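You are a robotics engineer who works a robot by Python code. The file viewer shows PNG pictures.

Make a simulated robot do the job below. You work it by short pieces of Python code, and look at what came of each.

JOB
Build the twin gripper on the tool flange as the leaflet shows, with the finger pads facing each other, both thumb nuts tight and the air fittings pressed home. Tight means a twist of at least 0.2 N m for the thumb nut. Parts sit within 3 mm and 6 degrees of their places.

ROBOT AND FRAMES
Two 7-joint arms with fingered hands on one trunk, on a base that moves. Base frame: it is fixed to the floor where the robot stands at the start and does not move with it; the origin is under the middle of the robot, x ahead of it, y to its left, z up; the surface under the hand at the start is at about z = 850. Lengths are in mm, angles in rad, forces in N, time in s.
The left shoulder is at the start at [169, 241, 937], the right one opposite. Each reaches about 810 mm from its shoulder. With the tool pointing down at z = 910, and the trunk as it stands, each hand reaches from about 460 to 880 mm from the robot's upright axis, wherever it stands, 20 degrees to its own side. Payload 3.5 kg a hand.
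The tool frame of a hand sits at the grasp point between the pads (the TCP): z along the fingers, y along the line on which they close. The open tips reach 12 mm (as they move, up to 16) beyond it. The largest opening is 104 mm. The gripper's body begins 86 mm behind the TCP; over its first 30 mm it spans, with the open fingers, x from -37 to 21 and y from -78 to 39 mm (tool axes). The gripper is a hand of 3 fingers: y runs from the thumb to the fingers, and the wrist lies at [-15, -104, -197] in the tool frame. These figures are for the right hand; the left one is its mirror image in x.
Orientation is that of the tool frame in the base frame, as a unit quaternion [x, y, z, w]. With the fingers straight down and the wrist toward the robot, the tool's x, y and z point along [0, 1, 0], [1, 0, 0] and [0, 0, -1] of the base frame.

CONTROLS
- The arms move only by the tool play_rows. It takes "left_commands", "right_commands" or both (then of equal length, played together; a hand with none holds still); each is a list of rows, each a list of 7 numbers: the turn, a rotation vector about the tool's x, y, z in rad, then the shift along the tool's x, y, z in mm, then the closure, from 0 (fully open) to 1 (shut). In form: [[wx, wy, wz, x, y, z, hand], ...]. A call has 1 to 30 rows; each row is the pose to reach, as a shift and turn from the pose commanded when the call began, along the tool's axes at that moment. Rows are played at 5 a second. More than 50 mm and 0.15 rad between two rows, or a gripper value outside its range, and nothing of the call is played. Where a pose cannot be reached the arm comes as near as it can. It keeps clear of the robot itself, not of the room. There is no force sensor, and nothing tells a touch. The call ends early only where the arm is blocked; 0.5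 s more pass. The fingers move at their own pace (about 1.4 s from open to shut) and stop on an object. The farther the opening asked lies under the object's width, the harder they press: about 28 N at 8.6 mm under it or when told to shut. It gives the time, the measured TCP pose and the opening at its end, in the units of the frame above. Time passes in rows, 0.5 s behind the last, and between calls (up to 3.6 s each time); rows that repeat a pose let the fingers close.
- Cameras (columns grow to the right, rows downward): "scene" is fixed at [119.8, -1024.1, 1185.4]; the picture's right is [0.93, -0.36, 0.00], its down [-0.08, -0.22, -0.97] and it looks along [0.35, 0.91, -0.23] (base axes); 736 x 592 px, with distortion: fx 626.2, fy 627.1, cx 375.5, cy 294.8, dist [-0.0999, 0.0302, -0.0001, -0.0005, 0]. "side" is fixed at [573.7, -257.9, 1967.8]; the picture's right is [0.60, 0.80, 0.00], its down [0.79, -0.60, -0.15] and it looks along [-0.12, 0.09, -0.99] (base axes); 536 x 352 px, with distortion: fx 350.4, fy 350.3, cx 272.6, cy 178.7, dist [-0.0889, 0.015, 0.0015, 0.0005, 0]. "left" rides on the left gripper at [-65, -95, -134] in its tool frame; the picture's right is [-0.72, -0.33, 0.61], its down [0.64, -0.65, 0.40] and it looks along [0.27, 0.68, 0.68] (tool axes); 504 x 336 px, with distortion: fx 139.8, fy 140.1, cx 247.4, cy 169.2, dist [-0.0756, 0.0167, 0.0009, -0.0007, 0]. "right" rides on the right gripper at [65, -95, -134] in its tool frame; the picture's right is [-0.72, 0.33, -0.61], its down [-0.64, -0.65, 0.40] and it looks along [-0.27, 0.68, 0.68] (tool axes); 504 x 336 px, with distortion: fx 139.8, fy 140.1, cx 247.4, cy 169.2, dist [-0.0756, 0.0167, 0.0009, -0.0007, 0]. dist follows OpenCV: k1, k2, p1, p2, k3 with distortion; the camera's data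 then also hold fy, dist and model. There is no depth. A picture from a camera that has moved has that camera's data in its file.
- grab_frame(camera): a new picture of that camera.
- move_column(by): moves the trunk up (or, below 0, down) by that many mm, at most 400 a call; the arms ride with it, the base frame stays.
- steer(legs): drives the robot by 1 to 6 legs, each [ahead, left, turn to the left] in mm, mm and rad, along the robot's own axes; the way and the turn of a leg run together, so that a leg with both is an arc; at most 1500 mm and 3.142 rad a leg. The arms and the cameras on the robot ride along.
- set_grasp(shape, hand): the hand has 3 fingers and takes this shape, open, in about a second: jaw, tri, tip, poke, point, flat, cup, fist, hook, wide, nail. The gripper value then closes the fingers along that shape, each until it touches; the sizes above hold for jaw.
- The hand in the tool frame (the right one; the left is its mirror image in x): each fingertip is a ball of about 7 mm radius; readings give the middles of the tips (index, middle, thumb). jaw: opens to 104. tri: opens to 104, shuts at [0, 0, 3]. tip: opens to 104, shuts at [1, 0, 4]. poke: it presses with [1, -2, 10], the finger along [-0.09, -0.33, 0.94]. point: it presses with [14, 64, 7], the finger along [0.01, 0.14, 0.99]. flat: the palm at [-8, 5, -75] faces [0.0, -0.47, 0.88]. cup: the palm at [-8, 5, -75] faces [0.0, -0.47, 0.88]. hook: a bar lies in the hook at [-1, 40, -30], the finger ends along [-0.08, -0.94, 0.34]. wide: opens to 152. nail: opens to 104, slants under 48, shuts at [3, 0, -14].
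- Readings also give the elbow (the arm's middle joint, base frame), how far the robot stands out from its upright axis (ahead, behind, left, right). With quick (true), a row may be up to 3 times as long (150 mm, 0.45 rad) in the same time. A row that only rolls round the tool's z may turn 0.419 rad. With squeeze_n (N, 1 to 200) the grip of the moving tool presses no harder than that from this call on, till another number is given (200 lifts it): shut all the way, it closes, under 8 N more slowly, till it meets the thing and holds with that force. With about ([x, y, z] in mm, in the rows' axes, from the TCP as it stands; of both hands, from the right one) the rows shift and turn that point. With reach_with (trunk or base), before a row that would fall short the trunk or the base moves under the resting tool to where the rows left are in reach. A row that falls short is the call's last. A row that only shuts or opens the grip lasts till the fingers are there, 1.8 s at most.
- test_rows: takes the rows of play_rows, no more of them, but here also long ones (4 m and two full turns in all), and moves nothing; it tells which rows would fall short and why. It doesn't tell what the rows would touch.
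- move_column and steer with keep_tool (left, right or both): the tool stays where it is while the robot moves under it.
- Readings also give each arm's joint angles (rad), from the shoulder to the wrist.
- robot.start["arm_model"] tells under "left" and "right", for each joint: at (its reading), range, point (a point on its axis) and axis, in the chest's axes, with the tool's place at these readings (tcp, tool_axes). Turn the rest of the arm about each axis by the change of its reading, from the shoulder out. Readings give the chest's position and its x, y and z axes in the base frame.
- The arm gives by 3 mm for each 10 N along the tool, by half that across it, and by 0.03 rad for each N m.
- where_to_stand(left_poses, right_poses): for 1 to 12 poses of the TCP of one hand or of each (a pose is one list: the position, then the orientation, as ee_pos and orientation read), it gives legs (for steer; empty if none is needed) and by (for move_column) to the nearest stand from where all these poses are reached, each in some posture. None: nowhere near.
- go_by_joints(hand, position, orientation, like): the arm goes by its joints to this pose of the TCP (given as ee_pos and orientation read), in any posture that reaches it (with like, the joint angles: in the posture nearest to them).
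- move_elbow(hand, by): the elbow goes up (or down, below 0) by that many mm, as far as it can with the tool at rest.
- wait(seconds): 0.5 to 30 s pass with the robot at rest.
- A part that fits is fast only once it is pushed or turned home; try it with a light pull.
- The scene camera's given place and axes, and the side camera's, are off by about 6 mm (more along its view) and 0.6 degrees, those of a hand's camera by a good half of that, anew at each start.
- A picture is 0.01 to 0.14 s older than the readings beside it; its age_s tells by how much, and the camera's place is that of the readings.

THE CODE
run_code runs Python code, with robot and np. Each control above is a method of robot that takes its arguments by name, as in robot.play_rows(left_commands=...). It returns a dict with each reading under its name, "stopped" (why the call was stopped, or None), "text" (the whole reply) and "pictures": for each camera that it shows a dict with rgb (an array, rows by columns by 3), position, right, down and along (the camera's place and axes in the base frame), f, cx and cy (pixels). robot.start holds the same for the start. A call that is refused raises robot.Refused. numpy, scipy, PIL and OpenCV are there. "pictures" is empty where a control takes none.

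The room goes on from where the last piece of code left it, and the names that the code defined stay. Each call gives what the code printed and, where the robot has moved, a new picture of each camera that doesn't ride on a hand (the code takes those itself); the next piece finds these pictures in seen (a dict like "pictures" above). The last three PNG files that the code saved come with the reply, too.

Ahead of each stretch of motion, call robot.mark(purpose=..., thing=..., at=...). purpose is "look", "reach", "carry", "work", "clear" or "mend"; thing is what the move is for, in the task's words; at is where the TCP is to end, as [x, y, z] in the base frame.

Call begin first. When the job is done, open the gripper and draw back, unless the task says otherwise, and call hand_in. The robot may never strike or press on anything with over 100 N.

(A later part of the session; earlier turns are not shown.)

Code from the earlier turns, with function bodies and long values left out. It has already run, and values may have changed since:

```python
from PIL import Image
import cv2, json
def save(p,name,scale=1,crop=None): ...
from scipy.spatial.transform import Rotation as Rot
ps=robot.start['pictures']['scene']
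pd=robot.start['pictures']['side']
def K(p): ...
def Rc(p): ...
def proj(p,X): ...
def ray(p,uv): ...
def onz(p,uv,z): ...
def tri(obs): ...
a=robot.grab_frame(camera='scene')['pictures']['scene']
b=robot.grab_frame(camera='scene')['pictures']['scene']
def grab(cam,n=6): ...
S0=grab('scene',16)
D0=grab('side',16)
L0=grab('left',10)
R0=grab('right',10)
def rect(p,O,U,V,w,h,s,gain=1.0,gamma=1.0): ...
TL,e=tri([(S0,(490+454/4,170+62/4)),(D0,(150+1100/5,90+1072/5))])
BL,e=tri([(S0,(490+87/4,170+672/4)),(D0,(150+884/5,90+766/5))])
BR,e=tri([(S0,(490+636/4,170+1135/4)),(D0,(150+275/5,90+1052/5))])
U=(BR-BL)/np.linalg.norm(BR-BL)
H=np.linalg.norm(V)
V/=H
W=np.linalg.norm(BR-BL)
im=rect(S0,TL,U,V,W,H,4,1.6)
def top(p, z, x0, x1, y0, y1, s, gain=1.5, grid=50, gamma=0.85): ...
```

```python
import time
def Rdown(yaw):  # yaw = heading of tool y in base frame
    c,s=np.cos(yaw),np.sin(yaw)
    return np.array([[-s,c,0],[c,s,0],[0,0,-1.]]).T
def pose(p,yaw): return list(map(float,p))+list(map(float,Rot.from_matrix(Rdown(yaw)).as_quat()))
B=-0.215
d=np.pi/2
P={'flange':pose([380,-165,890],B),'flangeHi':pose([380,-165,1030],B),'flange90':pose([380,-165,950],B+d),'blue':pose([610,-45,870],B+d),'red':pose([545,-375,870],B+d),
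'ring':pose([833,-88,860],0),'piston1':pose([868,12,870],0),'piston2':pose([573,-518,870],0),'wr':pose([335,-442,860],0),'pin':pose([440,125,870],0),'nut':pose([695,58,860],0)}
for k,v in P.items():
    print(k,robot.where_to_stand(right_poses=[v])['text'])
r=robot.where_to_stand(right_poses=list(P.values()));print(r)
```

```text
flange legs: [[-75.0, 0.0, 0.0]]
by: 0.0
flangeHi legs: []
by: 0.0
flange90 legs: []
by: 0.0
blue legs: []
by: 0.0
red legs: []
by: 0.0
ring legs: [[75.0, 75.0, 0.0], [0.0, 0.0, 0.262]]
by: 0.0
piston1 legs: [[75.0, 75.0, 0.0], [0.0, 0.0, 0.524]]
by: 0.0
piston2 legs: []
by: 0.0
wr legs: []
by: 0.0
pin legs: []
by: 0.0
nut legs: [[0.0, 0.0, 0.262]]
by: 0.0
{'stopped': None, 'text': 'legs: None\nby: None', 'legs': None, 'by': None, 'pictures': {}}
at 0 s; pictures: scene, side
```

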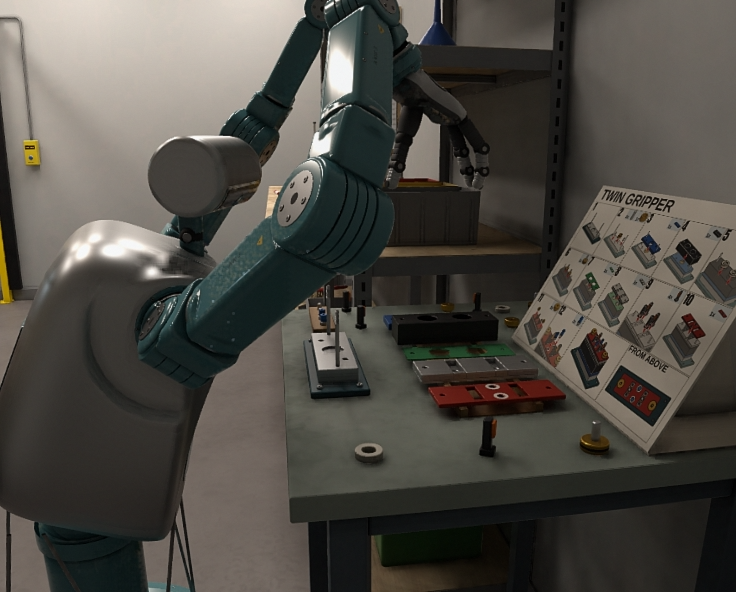

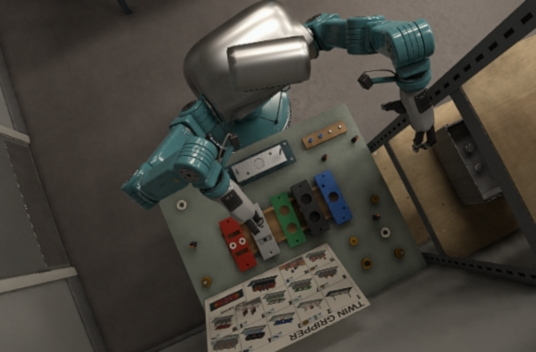

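```python
def sv(p,name,scale,crop=None,gain=1.4,gamma=0.85):
    im=p.get('f32',p['rgb'].astype(np.float32))
    if crop: im=im[crop[1]:crop[3],crop[0]:crop[2]]
    im=cv2.resize(im,None,fx=scale,fy=scale,interpolation=cv2.INTER_CUBIC)
    im=np.clip(255*np.clip(im*gain/255,0,1)**gamma,0,255).astype(np.uint8)
    if name: Image.fromarray(im).save(name)
    return im
sv(S0,'a.png',2.2); sv(D0,'b.png',3)
```

```text
at 0 s; pictures: a.png, b.png
```

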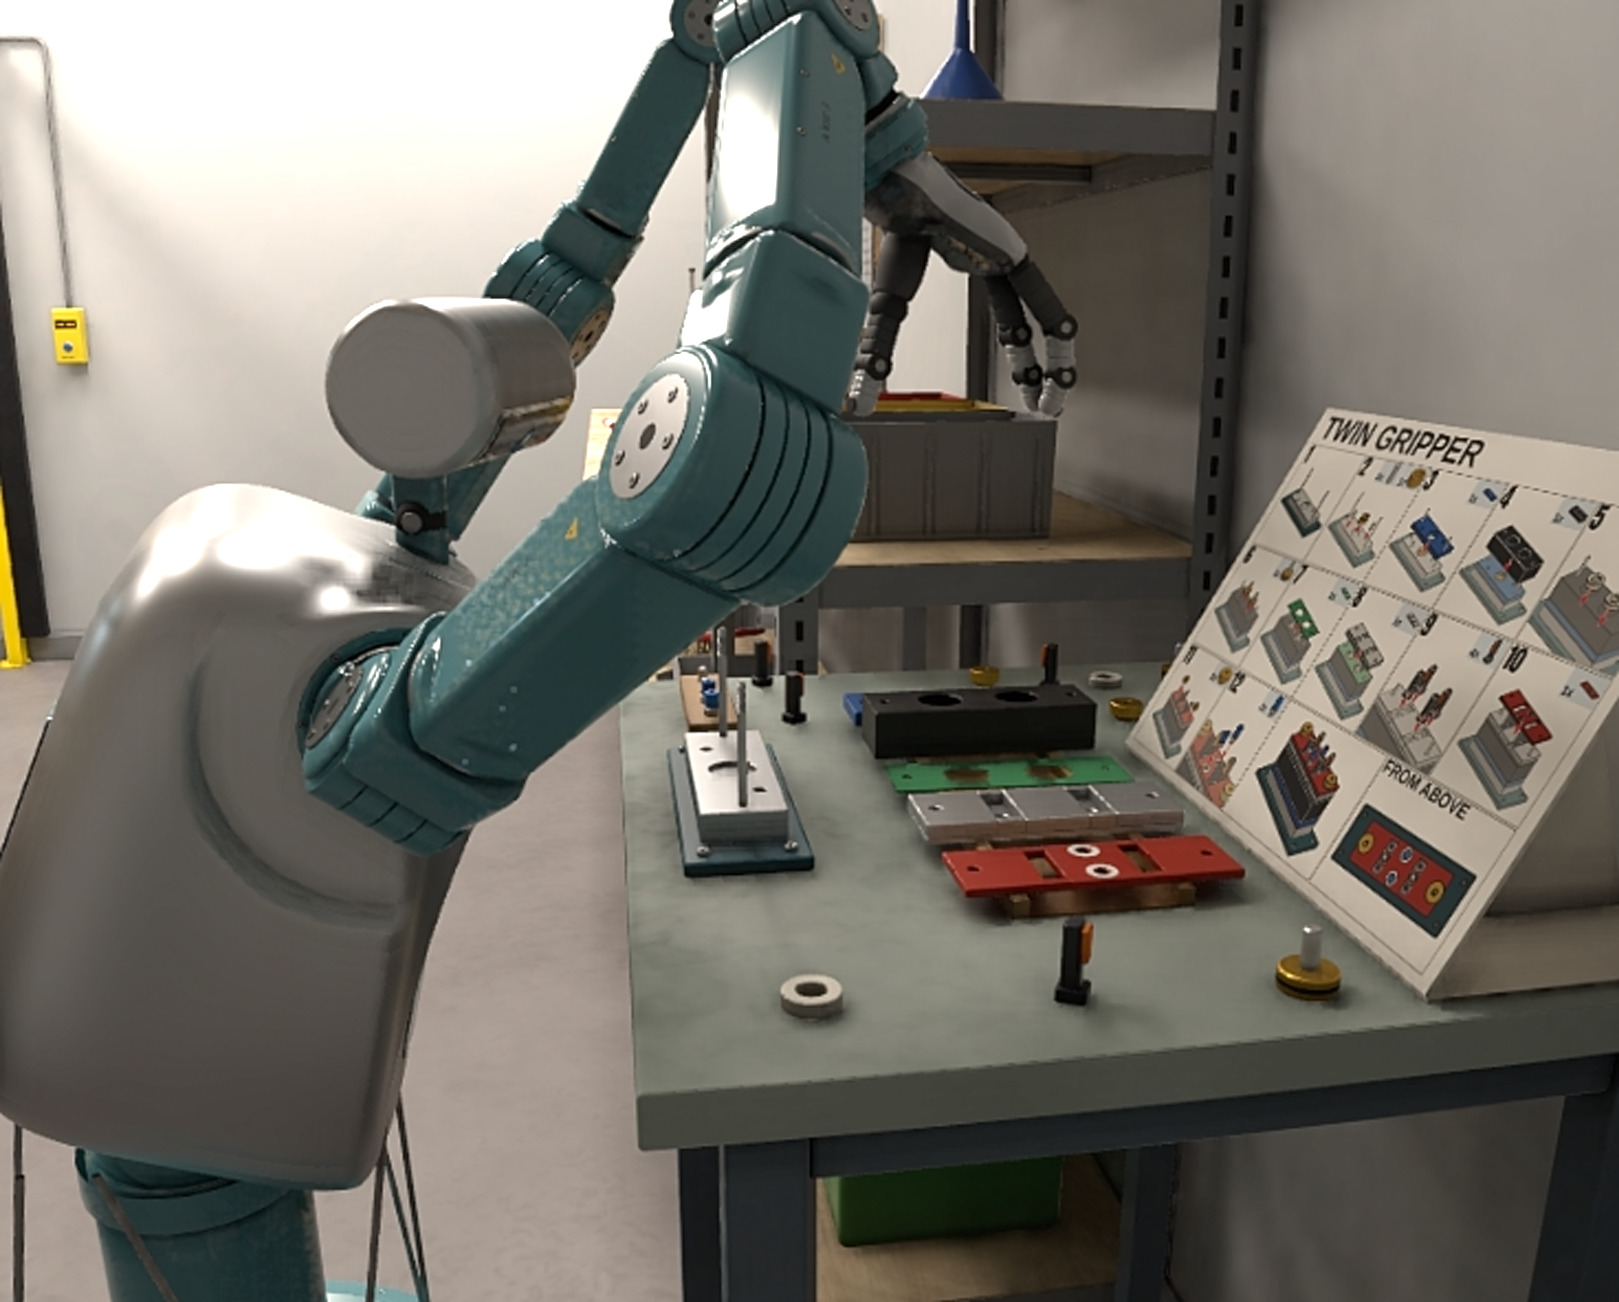

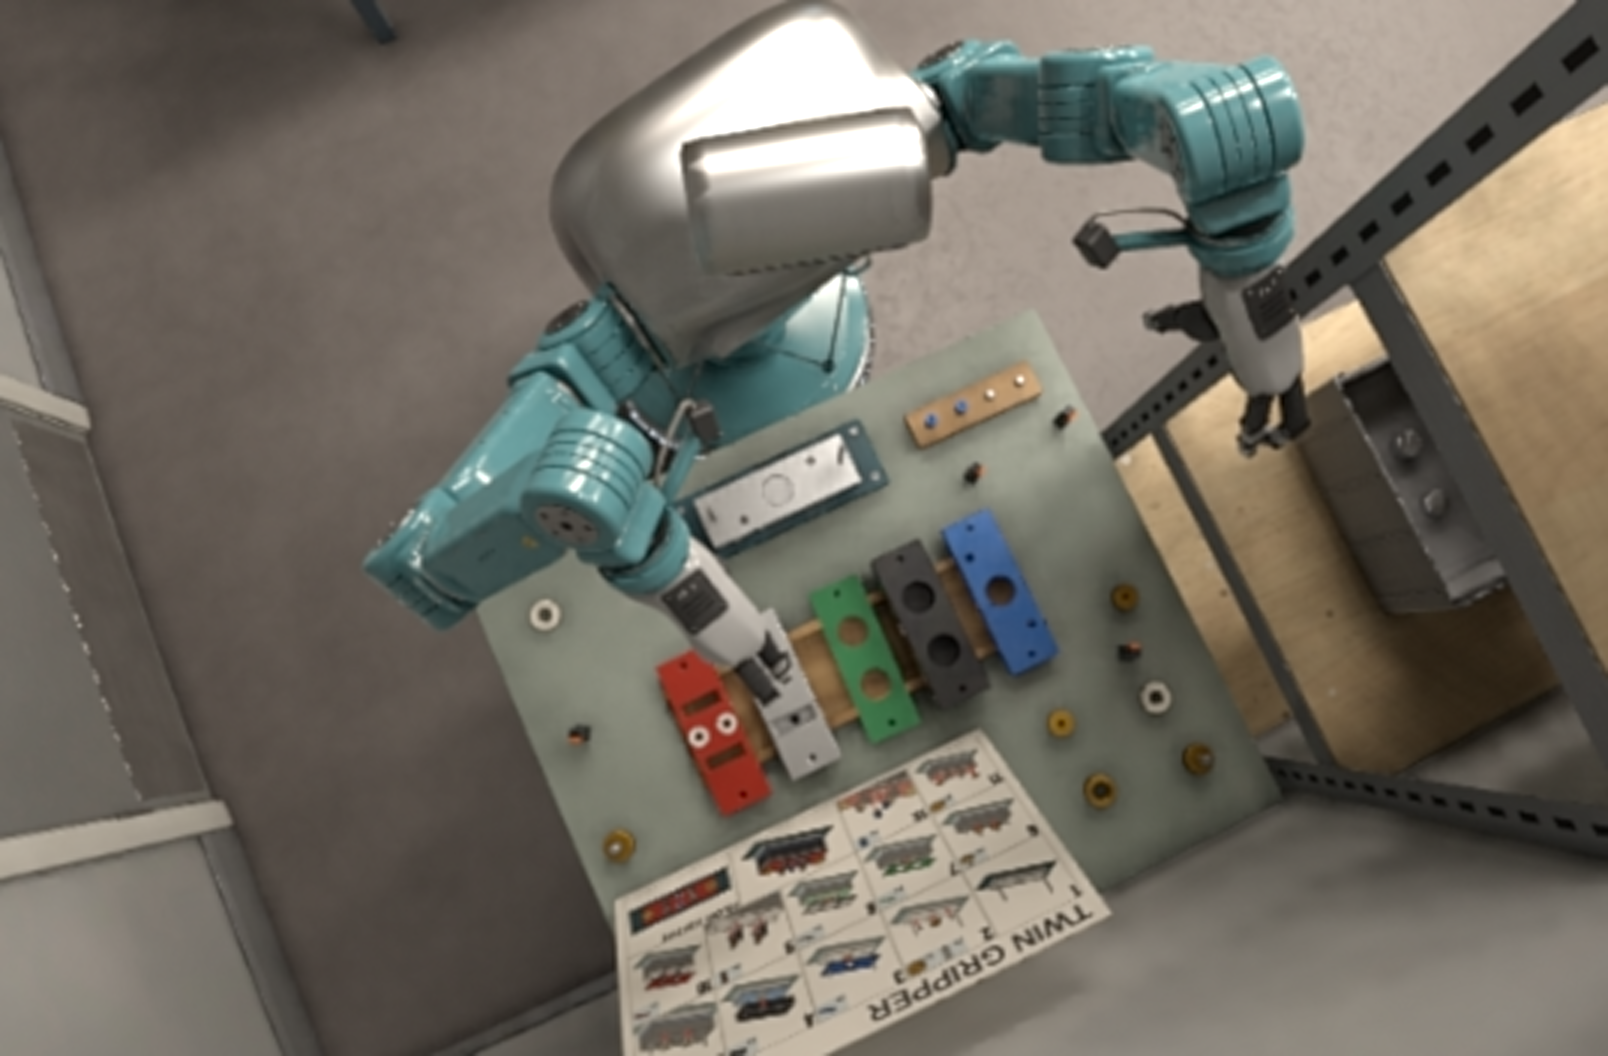

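```python
from scipy.optimize import least_squares
AM=robot.start['arm_model']
def rodr(a,t):
    Kx=np.array([[0,-a[2],a[1]],[a[2],0,-a[0]],[-a[1],a[0],0]]); return np.eye(3)+np.sin(t)*Kx+(1-np.cos(t))*Kx@Kx
ARM={}
for h in AM:
    m=AM[h]; ax=np.array(m['axis']); ax/=np.linalg.norm(ax,axis=1)[:,None]
    ARM[h]=dict(at=np.array(m['at']),rng=np.array(m['range']),pt=np.array(m['point']),ax=ax,tcp=np.array(m['tcp']),R=Rot.from_matrix(np.array(m['tool_axes']).T).as_matrix())
def fk(h,q,full=False):
    m=ARM[h]; R=np.eye(3); t=np.zeros(3); pts=[];axs=[]
    for i in range(7):
        pts.append(R@m['pt'][i]+t); axs.append(R@m['ax'][i])
        Ri=rodr(m['ax'][i],q[i]-m['at'][i]); t=R@(m['pt'][i]-Ri@m['pt'][i])+t; R=R@Ri
    p=R@m['tcp']+t; Rt=R@m['R']
    return (p,Rt,np.array(pts),np.array(axs)) if full else (p,Rt)
def chest_of(r): return np.array(r['chest position']),np.array(r['chest axes']).T
def logR(R): return cv2.Rodrigues(R)[0].ravel()
def ik(h,p,R,chest,q0,it=60,cent=0.15):
    cp,cR=chest; pt=cR.T@(np.array(p)-cp); Rt=cR.T@R; q=np.array(q0,float); rg=ARM[h]['rng']; mid=rg.mean(1); half=(rg[:,1]-rg[:,0])/2
    for k in range(it):
        pp,RR,pts,axs=fk(h,q,True)
        e=np.r_[(pt-pp)/300,logR(Rt@RR.T)]
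        J=np.r_[np.cross(axs,pp-pts).T/300,axs.T]
        Jp=J.T@np.linalg.inv(J@J.T+1e-3*np.eye(6))
        u=(q-mid)/half; g=-cent*u**5*(k<it-8)
        dq=Jp@e+(np.eye(7)-Jp@J)@g*3
        n=np.abs(dq).max()
        if n>0.4: dq*=0.4/n
        q=np.clip(q+dq,rg[:,0],rg[:,1])
    pp,RR,pts,axs=fk(h,q,True)
    err=np.linalg.norm(pt-pp)+300*np.linalg.norm(logR(Rt@RR.T))
    marg=np.minimum(q-rg[:,0],rg[:,1]-q)
    return q,err,marg,pts@cR.T+cp
st=robot.start
ch=chest_of(st)
for h in ['left','right']:
    p,R,pts,axs=fk(h,st[h+'_joint angles'],True); print(h,ch[0]+ch[1]@p,st[h+'_ee_pos']); print(np.round(pts@ch[1].T+ch[0])); print('tool frame',np.round((pts-p)@R)[5:],np.round(axs@R,2)[5:])
def rows_to(h,r,p,R,g=0):
    p0=np.array(r[h+'_ee_pos']);R0_=Rot.from_quat(r[h+'_orientation']).as_matrix()
    return list(map(float,np.r_[logR(R0_.T@R),R0_.T@(np.array(p)-p0),g]))
for p,y in [([380,-165,890],B),([380,-165,890],B+0.6),([868,12,870],0.3),([833,-88,860],0.3)]:
    print(robot.test_rows(right_commands=[rows_to('right',st,p,Rdown(y))])['text'])
for p,y in [([380,-165,890],B),([380,-165,890],B-0.6),([868,12,870],-0.3),([833,-88,860],-0.5)]:
    print(robot.test_rows(left_commands=[rows_to('left',st,p,Rdown(y))])['text'])
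```

```text
left [ 569.86400025  105.22653466 1222.63612989] [569.7, 105.3, 1222.1]
[[ 169.  174.  937.]
 [ 169.  241.  937.]
 [ 223.  238. 1010.]
 [ 338.  206. 1186.]
 [ 390.  195. 1263.]
 [ 465.  120. 1420.]
 [ 499.  120. 1376.]]
tool frame [[  15. -104. -197.]
 [  15.  -71. -153.]] [[-0.9  -0.35  0.26]
 [ 0.   -0.6  -0.8 ]]
right [ 490.43448174 -282.98242591 1133.79670978] [490.3, -284.3, 1133.8]
[[ 169. -173.  937.]
 [ 169. -240.  937.]
 [ 206. -308.  983.]
 [ 300. -450. 1112.]
 [ 335. -416. 1192.]
 [ 386. -298. 1331.]
 [ 419. -298. 1287.]]
tool frame [[ -15. -104. -197.]
 [ -15.  -71. -153.]] [[-0.73  0.55 -0.41]
 [ 0.    0.6   0.8 ]]
right hand would fall short: row 1 (row 1: joint 4 at its end (1 is at the shoulder); short by 50.0 mm and 0.035 rad; the last pose is in reach with the trunk moved by 250.0 mm; with reach_with the robot looks for a place from which the rows are in reach)
right fingertips at the last pose, as now bent (base frame): [[439.0, -171.0, 887.0], [436.0, -188.0, 886.0], [323.0, -152.0, 888.0]]
right hand would fall short: row 1 (row 1: joint 4 at its end (1 is at the shoulder); short by 50.0 mm and 0.07 rad; the last pose is in reach with the trunk moved by 250.0 mm; with reach_with the robot looks for a place from which the rows are in reach)
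right fingertips at the last pose, as now bent (base frame): [[432.0, -137.0, 887.0], [439.0, -153.0, 886.0], [326.0, -187.0, 888.0]]
right hand would fall short: row 1 (row 1: the arm is stretched; short by 100.0 mm and 0.07 rad; no clear posture reaches the last pose from here; it does with the base 200.0 mm ahead and 0.0 to the left; with reach_with the robot looks for a place from which the rows are in reach)
right fingertips at the last pose, as now bent (base frame): [[922.0, 37.0, 868.0], [928.0, 21.0, 867.0], [812.0, -4.0, 869.0]]
right hand would fall short: row 1 (row 1: the arm is stretched; short by 11.0 mm and 0.0 rad; no clear posture reaches the last pose from here; it does with the base 100.0 mm ahead and 0.0 to the left; it does with the tool turned by [0.07, -0.244, 0.0] rad about the base axes; with reach_with the robot looks for a place from which the rows are in reach)
right fingertips at the last pose, as now bent (base frame): [[887.0, -63.0, 858.0], [893.0, -79.0, 857.0], [777.0, -104.0, 859.0]]
every row is in reach
left fingertips at the last pose, as now bent (base frame): [[436.0, -184.0, 888.0], [440.0, -168.0, 887.0], [323.0, -153.0, 889.0]]
every row is in reach
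left fingertips at the last pose, as now bent (base frame): [[416.0, -212.0, 888.0], [429.0, -201.0, 887.0], [340.0, -123.0, 889.0]]
left hand would fall short: row 1 (row 1: the arm is stretched; short by 149.0 mm and 0.087 rad; no clear posture reaches the last pose from here; it does with the base 200.0 mm ahead and 0.0 to the left; with reach_with the robot looks for a place from which the rows are in reach)
left fingertips at the last pose, as now bent (base frame): [[922.0, -11.0, 867.0], [928.0, 5.0, 866.0], [812.0, 29.0, 868.0]]
left hand would fall short: row 1 (row 1: the arm is stretched; short by 154.0 mm and 0.157 rad; no clear posture reaches the last pose from here; it does with the base 200.0 mm ahead and 0.0 to the left; with reach_with the robot looks for a place from which the rows are in reach)
left fingertips at the last pose, as now bent (base frame): [[881.0, -122.0, 857.0], [890.0, -107.0, 856.0], [781.0, -60.0, 858.0]]
at 0 s; pictures: scene, side
```

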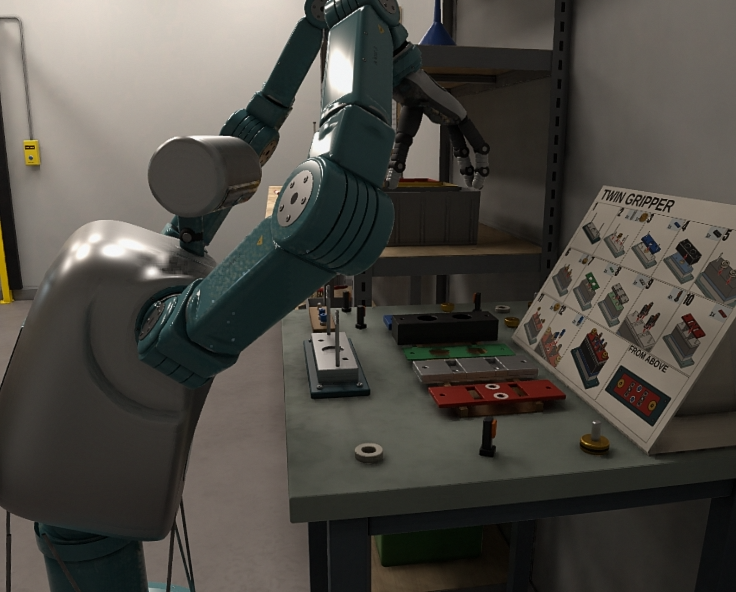

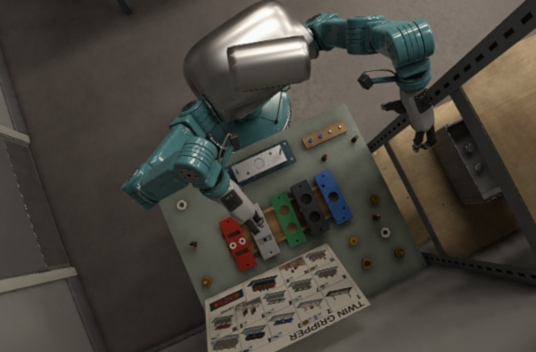

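```python
import re
t0=time.time()
for z in [900,1000,1100,1200,1300,1450]:
    out=[]
    for x in [860,820,780,740,700,660]:
        t=robot.test_rows(right_commands=[rows_to('right',st,[x,-225,z],Rdown(0))])['text']
        m=re.search(r'trunk moved by (-?[\d.]+)',t)
        out.append((x,'ok' if 'every row' in t else m.group(1) if m else 'post' if 'posture' in t and 'no clear' not in t else 'no'))
    print(z,out,round(time.time()-t0))
```

```text
900 [(860, 'no'), (820, 'ok'), (780, 'ok'), (740, 'ok'), (700, 'ok'), (660, 'ok')] 1
1000 [(860, 'no'), (820, 'no'), (780, 'ok'), (740, 'ok'), (700, 'ok'), (660, 'ok')] 3
1100 [(860, 'no'), (820, 'no'), (780, '150.0'), (740, '50.0'), (700, 'ok'), (660, 'ok')] 6
1200 [(860, '300.0'), (820, '150.0'), (780, '150.0'), (740, '150.0'), (700, '150.0'), (660, '50.0')] 9
1300 [(860, '150.0'), (820, '300.0'), (780, '300.0'), (740, '150.0'), (700, '400.0'), (660, '250.0')] 12
1450 [(860, '300.0'), (820, '300.0'), (780, '300.0'), (740, '300.0'), (700, '600.0'), (660, '450.0')] 15
at 0 s; pictures: scene, side
```

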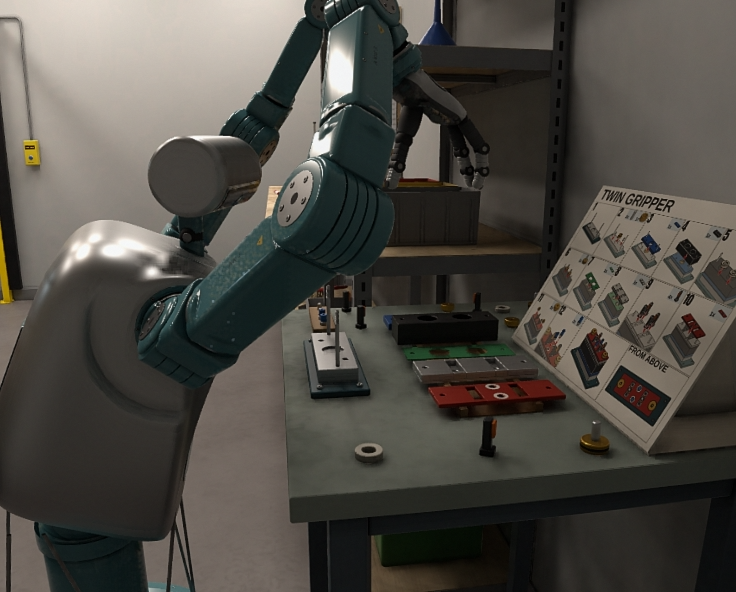

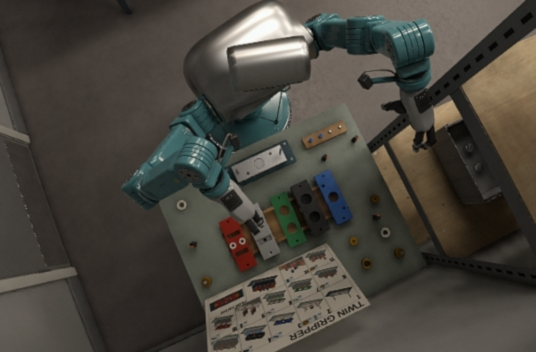

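```python
for p in [[860,-225,1300],[860,-225,1200],[900,-225,1300],[950,-225,1300],[1000,-225,1300],[900,-225,1600]]:
    print(p,robot.test_rows(right_commands=[rows_to('right',st,p,Rdown(0))])['text'].split('\n')[0])
    print('   ',robot.where_to_stand(right_poses=[pose(p,0)])['text'].replace('\n',' '))
```

```text
[860, -225, 1300] right hand would fall short: row 1 (row 1: the arm is stretched; short by 252.0 mm and 0.0 rad; no clear posture reaches the last pose from here; it does with the base 300.0 mm ahead and 0.0 to the left and the trunk moved by 150.0; with reach_with the robot looks for a place from which the rows are in reach)
    legs: [[225.0, -75.0, 0.0], [0.0, 0.0, 0.524]] by: 300.0
[860, -225, 1200] right hand would fall short: row 1 (row 1: the arm is stretched; short by 195.0 mm and 0.0 rad; no clear posture reaches the last pose from here; it does with the base 200.0 mm ahead and 0.0 to the left and the trunk moved by 300.0; with reach_with the robot looks for a place from which the rows are in reach)
    legs: [[225.0, -75.0, 0.0], [0.0, 0.0, 0.262]] by: 300.0
[900, -225, 1300] right hand would fall short: row 1 (row 1: the arm is stretched; short by 286.0 mm and 0.0 rad; no clear posture reaches the last pose from here; it does with the base 300.0 mm ahead and 0.0 to the left and the trunk moved by 300.0; with reach_with the robot looks for a place from which the rows are in reach)
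    legs: [[225.0, -75.0, 0.0], [0.0, 0.0, 0.524]] by: 300.0
[950, -225, 1300] right hand would fall short: row 1 (row 1: the arm is stretched; short by 329.0 mm and 0.0 rad; no clear posture reaches the last pose from here; it does with the base 450.0 mm ahead and 0.0 to the left and the trunk moved by 150.0; with reach_with the robot looks for a place from which the rows are in reach)
    legs: [[225.0, -75.0, 0.0], [0.0, 0.0, 1.047]] by: 300.0
[1000, -225, 1300] right hand would fall short: row 1 (row 1: the arm is stretched; short by 373.0 mm and 0.0 rad; no clear posture reaches the last pose from here; it does with the base 450.0 mm ahead and 0.0 to the left and the trunk moved by 150.0; with reach_with the robot looks for a place from which the rows are in reach)
    legs: [[225.0, -75.0, 0.0], [0.0, 0.0, 1.047]] by: 300.0
[900, -225, 1600] right hand would fall short: row 1 (row 1: joint 1, 6 at its end (1 is at the shoulder); short by 490.0 mm and 0.0 rad; no clear posture reaches the last pose from here; with reach_with the robot looks for a place from which the rows are in reach)
    legs: [[150.0, -75.0, 0.0], [0.0, 0.0, 1.047]] by: 700.0
at 0 s; pictures: scene, side
```

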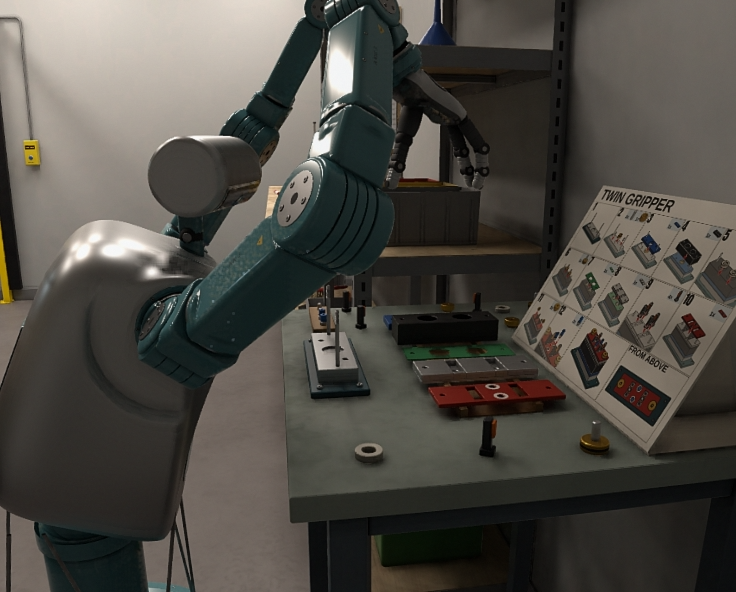

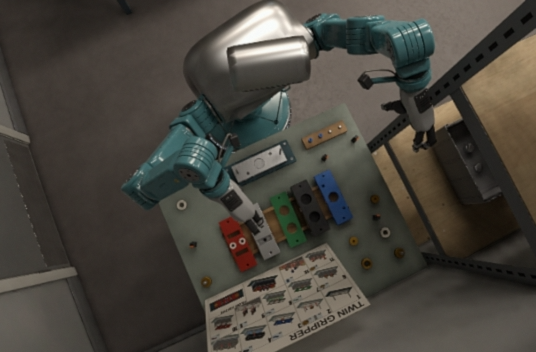

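```python
for z in [1000,1100,1200,1400]:
    out=[]
    for x in [800,780,760,740,720,700,680,660,640,620,600]:
        t=robot.test_rows(right_commands=[rows_to('right',st,[x,-225,z],Rdown(0))])['text']
        m=re.search(r'in reach with the trunk moved by (-?[\d.]+)',t)
        out.append((x,'ok' if 'every row' in t else m.group(1) if m else 'post' if 'posture' in t and 'no clear' not in t else 'no'))
    print(z,out)
for z in [890]:
    out=[]
    for x in [440,420,400,380,360,340,320,300,280,260]:
        t=robot.test_rows(right_commands=[rows_to('right',st,[x,-225,z],Rdown(0))])['text']
        m=re.search(r'in reach with the trunk moved by (-?[\d.]+)',t)
        out.append((x,'ok' if 'every row' in t else m.group(1) if m else 'post' if 'posture' in t and 'no clear' not in t else 'no'))
    print(z,out)
```

```text
1000 [(800, 'no'), (780, 'ok'), (760, 'ok'), (740, 'ok'), (720, 'ok'), (700, 'ok'), (680, 'ok'), (660, 'ok'), (640, 'ok'), (620, 'ok'), (600, 'ok')]
1100 [(800, 'no'), (780, 'no'), (760, 'no'), (740, '50.0'), (720, 'ok'), (700, 'ok'), (680, 'ok'), (660, 'ok'), (640, 'ok'), (620, 'ok'), (600, 'ok')]
1200 [(800, 'no'), (780, 'no'), (760, 'no'), (740, 'no'), (720, '250.0'), (700, '150.0'), (680, '100.0'), (660, '50.0'), (640, '150.0'), (620, 'ok'), (600, 'ok')]
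1400 [(800, 'no'), (780, 'no'), (760, 'no'), (740, 'no'), (720, 'no'), (700, '550.0'), (680, '450.0'), (660, '400.0'), (640, '350.0'), (620, '300.0'), (600, '400.0')]
890 [(440, '200.0'), (420, '200.0'), (400, '250.0'), (380, '300.0'), (360, '300.0'), (340, '300.0'), (320, '350.0'), (300, '350.0'), (280, '350.0'), (260, '350.0')]
at 0 s; pictures: scene, side
```

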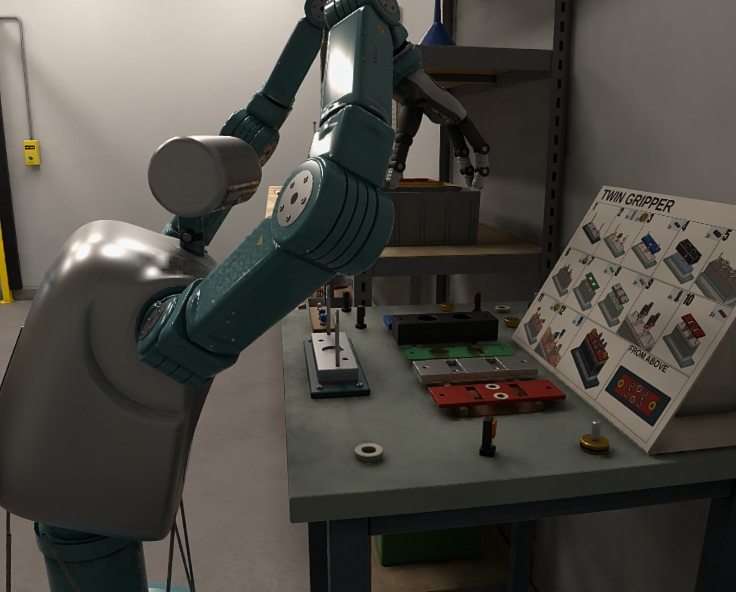

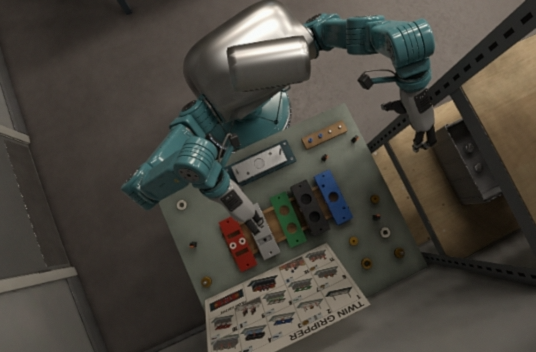

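```python
PIC={'S0':S0,'D0':D0,'L0':L0,'R0':R0}
for k,c in zip(PIC,['scene','side','left','right']): PIC[k]['cam']=c
def tpx(p,u,v): return proj(p,[880-v/2.2,100-u/2.2,860])[0]
def spx(u,v): return np.array([290+(u+.5)/4.5-.5,270+(v+.5)/4.5-.5])
raw={
'bl_hf':dict(D0=(340,450),R0=(343,400),L0=(381,415)),
'bl_df':dict(D0=(296,503),R0=(297,456),L0=(336,476)),
'bl_dn':dict(D0=(316,712),R0=(316,670),L0=(354,691)),
'bl_hn':dict(D0=(272,768),R0=(271,724),L0=(310,747)),
'bk_hf':dict(D0=(517,484),R0=(520,403),L0=(592,438),S0=(887,205)),
'bk_hn':dict(D0=(447,809),R0=(443,748),L0=(515,783),S0=(505,219)),
'bk_bf':dict(D0=(497,579),R0=(498,503),L0=(569,539),S0=(774,209)),
'bk_bn':dict(D0=(469,713),R0=(466,646),L0=(539,681),S0=(618,215)),
'gr_hf':dict(D0=(694,521),R0=(705,490),L0=(730,502),S0=(956,356)),
'gr_hn':dict(D0=(615,834),R0=(624,805),L0=(651,819),S0=(549,373)),
'gy_hf':dict(D0=(886,568),R0=(906,523),L0=(946,541),S0=(1051,411)),
'gy_hn':dict(R0=(837,850),S0=(610,437)),
'rd_hf':dict(D0=(1062,597),R0=(1079,567),L0=(1115,578),S0=(1162,529)),
'rd_hn':dict(D0=(998,915),R0=(1012,886),S0=(685,562)),
'rd_pl':dict(D0=(997,748),R0=(1013,718),S0=(911,524)),
'rd_pr':dict(D0=(1066,762),R0=(1084,733),S0=(949,566)),
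'fl_dl':dict(D0=(473,1123),R0=(475,1091),S0=(139,317)),
'fl_dr':dict(D0=(684,1103),R0=(694,1073),S0=(250,400)),
'sc_fl':dict(D0=(374,1000),R0=(378,971),L0=(403,988)),
'sc_nl':dict(D0=(348,1118),R0=(352,1089),L0=(378,1106)),
'sc_fr':dict(R0=(826,1072),S0=(314,514)),
'sc_nr':dict(R0=(801,1190),S0=(133,525)),
'wr_n':dict(D0=(1188,1205),R0=(1197,1186),S0=(355,808)),
'wr_f':dict(D0=(172,194),R0=(181,163),L0=(196,174),S0=(956,168)),
'st_l':dict(R0=(345,1040),S0=(171,70)),
'fit_r':dict(D0=(183,1026),R0=(170,989),L0=(223,1015),S0=(149,199)),
'fit_l':dict(D0=(105,1010),L0=(142,997),S0=(143,176)),
'pin_r':dict(D0=(29,993),L0=(60,978)),
'nut_r':dict(D0=(385,284),R0=(395,248),L0=(417,259),S0=(998,221)),
'nut_l':dict(D0=(82,419),R0=(85,378),L0=(109,397),S0=(709,155)),
'cring':dict(D0=(408,108),R0=(415,66),L0=(440,78)),
'pis_r':dict(D0=(1366,675),S0=(1378,684)),
}
OBS=[]
for n,o in raw.items():
    for k,uv in o.items(): OBS.append((k,n,spx(*uv) if k=='S0' else tpx(PIC[k],*uv)))
OBS+=[('S0','lfTL',np.array([490+454/4-.4,170+62/4-.4])),('D0','lfTL',np.array([150+1100/5-.4,90+1072/5-.4])),('R0','lfTL',np.array([779/3-.33,246/3-.33])),('L0','lfTL',np.array([945/3-.33,179/3-.33]))]
def adj(p,d):
    q=dict(p); R=Rot.from_matrix(Rc(p).T).as_matrix(); q['position']=p['position']+R@d[:3]; R=R@cv2.Rodrigues(np.array(d[3:6],float))[0]
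    q['right'],q['down'],q['along']=R.T; return q
names=sorted({o[1] for o in OBS}); cams=['scene','side','left','right']
X0=np.array([tri([(PIC[k],uv) for k,n,uv in OBS if n==nm])[0] for nm in names])
SIG={'scene':[5,5,8,.008,.008,.008],'side':[5,5,8,.008,.008,.008],'left':[3,3,4,.005,.005,.005],'right':[3,3,4,.005,.005,.005]}
def res(v):
    D=v[:24].reshape(4,6); X=v[24:].reshape(-1,3); P_={k:adj(p,D[cams.index(p['cam'])]) for k,p in PIC.items()}
    r=[(proj(P_[k],X[names.index(n)])[0]-uv)/0.25 for k,n,uv in OBS]
    r+= [D[i]/SIG[c] for i,c in enumerate(cams)]
    g=lambda n:X[names.index(n),2]
    r.append(np.array([g('wr_n')-g('wr_f'),g('rd_hf')-g('rd_hn'),g('bk_hf')-g('bk_hn'),g('gr_hf')-g('gr_hn'),g('gy_hf')-g('gy_hn'),g('bl_hf')-g('bl_hn'),g('nut_l')-g('nut_r'),g('fl_dl')-g('fl_dr'),g('sc_fl')-g('sc_nr'),g('sc_nl')-g('sc_fr')])/0.2)
    return np.concatenate(r)
sol=least_squares(res,np.r_[np.zeros(24),X0.ravel()],loss='soft_l1',x_scale='jac')
DC={c:sol.x[6*i:6*i+6] for i,c in enumerate(cams)}; LM=dict(zip(names,sol.x[24:].reshape(-1,3)))
np.set_printoptions(precision=3,suppress=True,linewidth=160)
print(DC); rr=res(sol.x)[:2*len(OBS)].reshape(-1,2)*.25; print('rms',rr.std(),[(o[0],o[1],r.round(1)) for o,r in zip(OBS,rr) if np.abs(r).max()>.45])
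for n in names: print(n,LM[n].round(1))
for a_ in ['bl','bk','gr','gy','rd']:
    d_=LM[a_+'_hf']-LM[a_+'_hn']; print(a_,np.linalg.norm(d_).round(1),np.arctan2(d_[1],d_[0]).round(3),((LM[a_+'_hf']+LM[a_+'_hn'])/2).round(1))
```

```text
{'scene': array([ 0.326, -1.217,  5.892, -0.005,  0.008, -0.004]), 'side': array([-1.747,  0.798, -3.444, -0.008,  0.002,  0.002]), 'left': array([-0.678,  0.811,  4.524, -0.   , -0.004,  0.003]), 'right': array([ 0.921,  1.718, -1.27 ,  0.002, -0.   , -0.004])}
rms 0.11381863779489787 [('L0', 'bl_hf', array([0.4, 0.5]))]
bk_bf [ 623.9 -136.5  900.9]
bk_bn [ 565.3 -124.   901.1]
bk_hf [ 666.  -146.   900.9]
bk_hn [ 523.6 -114.6  901. ]
bl_df [659.1 -44.  877.6]
bl_dn [565.7 -52.3 877.1]
bl_hf [683.7 -63.6 878.1]
bl_hn [541.3 -33.2 878.1]
cring [839.2 -92.3 868.5]
fit_l [433.1  40.1 886.4]
fit_r [425.6   5.3 886.5]
fl_dl [ 382.6 -123.6  882.5]
fl_dr [ 391.  -217.6  882.5]
gr_hf [ 651.3 -221.4  867.1]
gr_hn [ 510.3 -185.9  867. ]
gy_hf [ 630.3 -308.6  879. ]
gy_hn [ 487.9 -279.4  879. ]
lfTL [ 858.4 -184.8 1117.7]
nut_l [698.6  54.9 867.8]
nut_r [759.5 -82.3 867.8]
pin_r [440.6  75.8 878.2]
pis_r [ 581.2 -521.9  885.9]
rd_hf [ 616.1 -388.1  870.9]
rd_hn [ 473.6 -358.5  870.9]
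rd_pl [ 548.3 -358.3  871.3]
rd_pr [ 541.7 -389.5  871.4]
sc_fl [435.4 -76.2 866.2]
sc_fr [ 391.2 -276.9  866.5]
sc_nl [382.7 -64.8 866.5]
sc_nr [ 338.2 -265.9  866.2]
st_l [402.4 -99.6 963.2]
wr_f [801.9  15.7 861.9]
wr_n [ 340.3 -445.9  861.9]
bl 145.6 -0.21 [612.5 -48.4 878.1]
bk 145.8 -0.217 [ 594.8 -130.3  900.9]
gr 145.4 -0.246 [ 580.8 -203.6  867.1]
gy 145.4 -0.202 [ 559.1 -294.   879. ]
rd 145.5 -0.205 [ 544.9 -373.3  870.9]
at 0 s; pictures: none, as the robot has not moved
```

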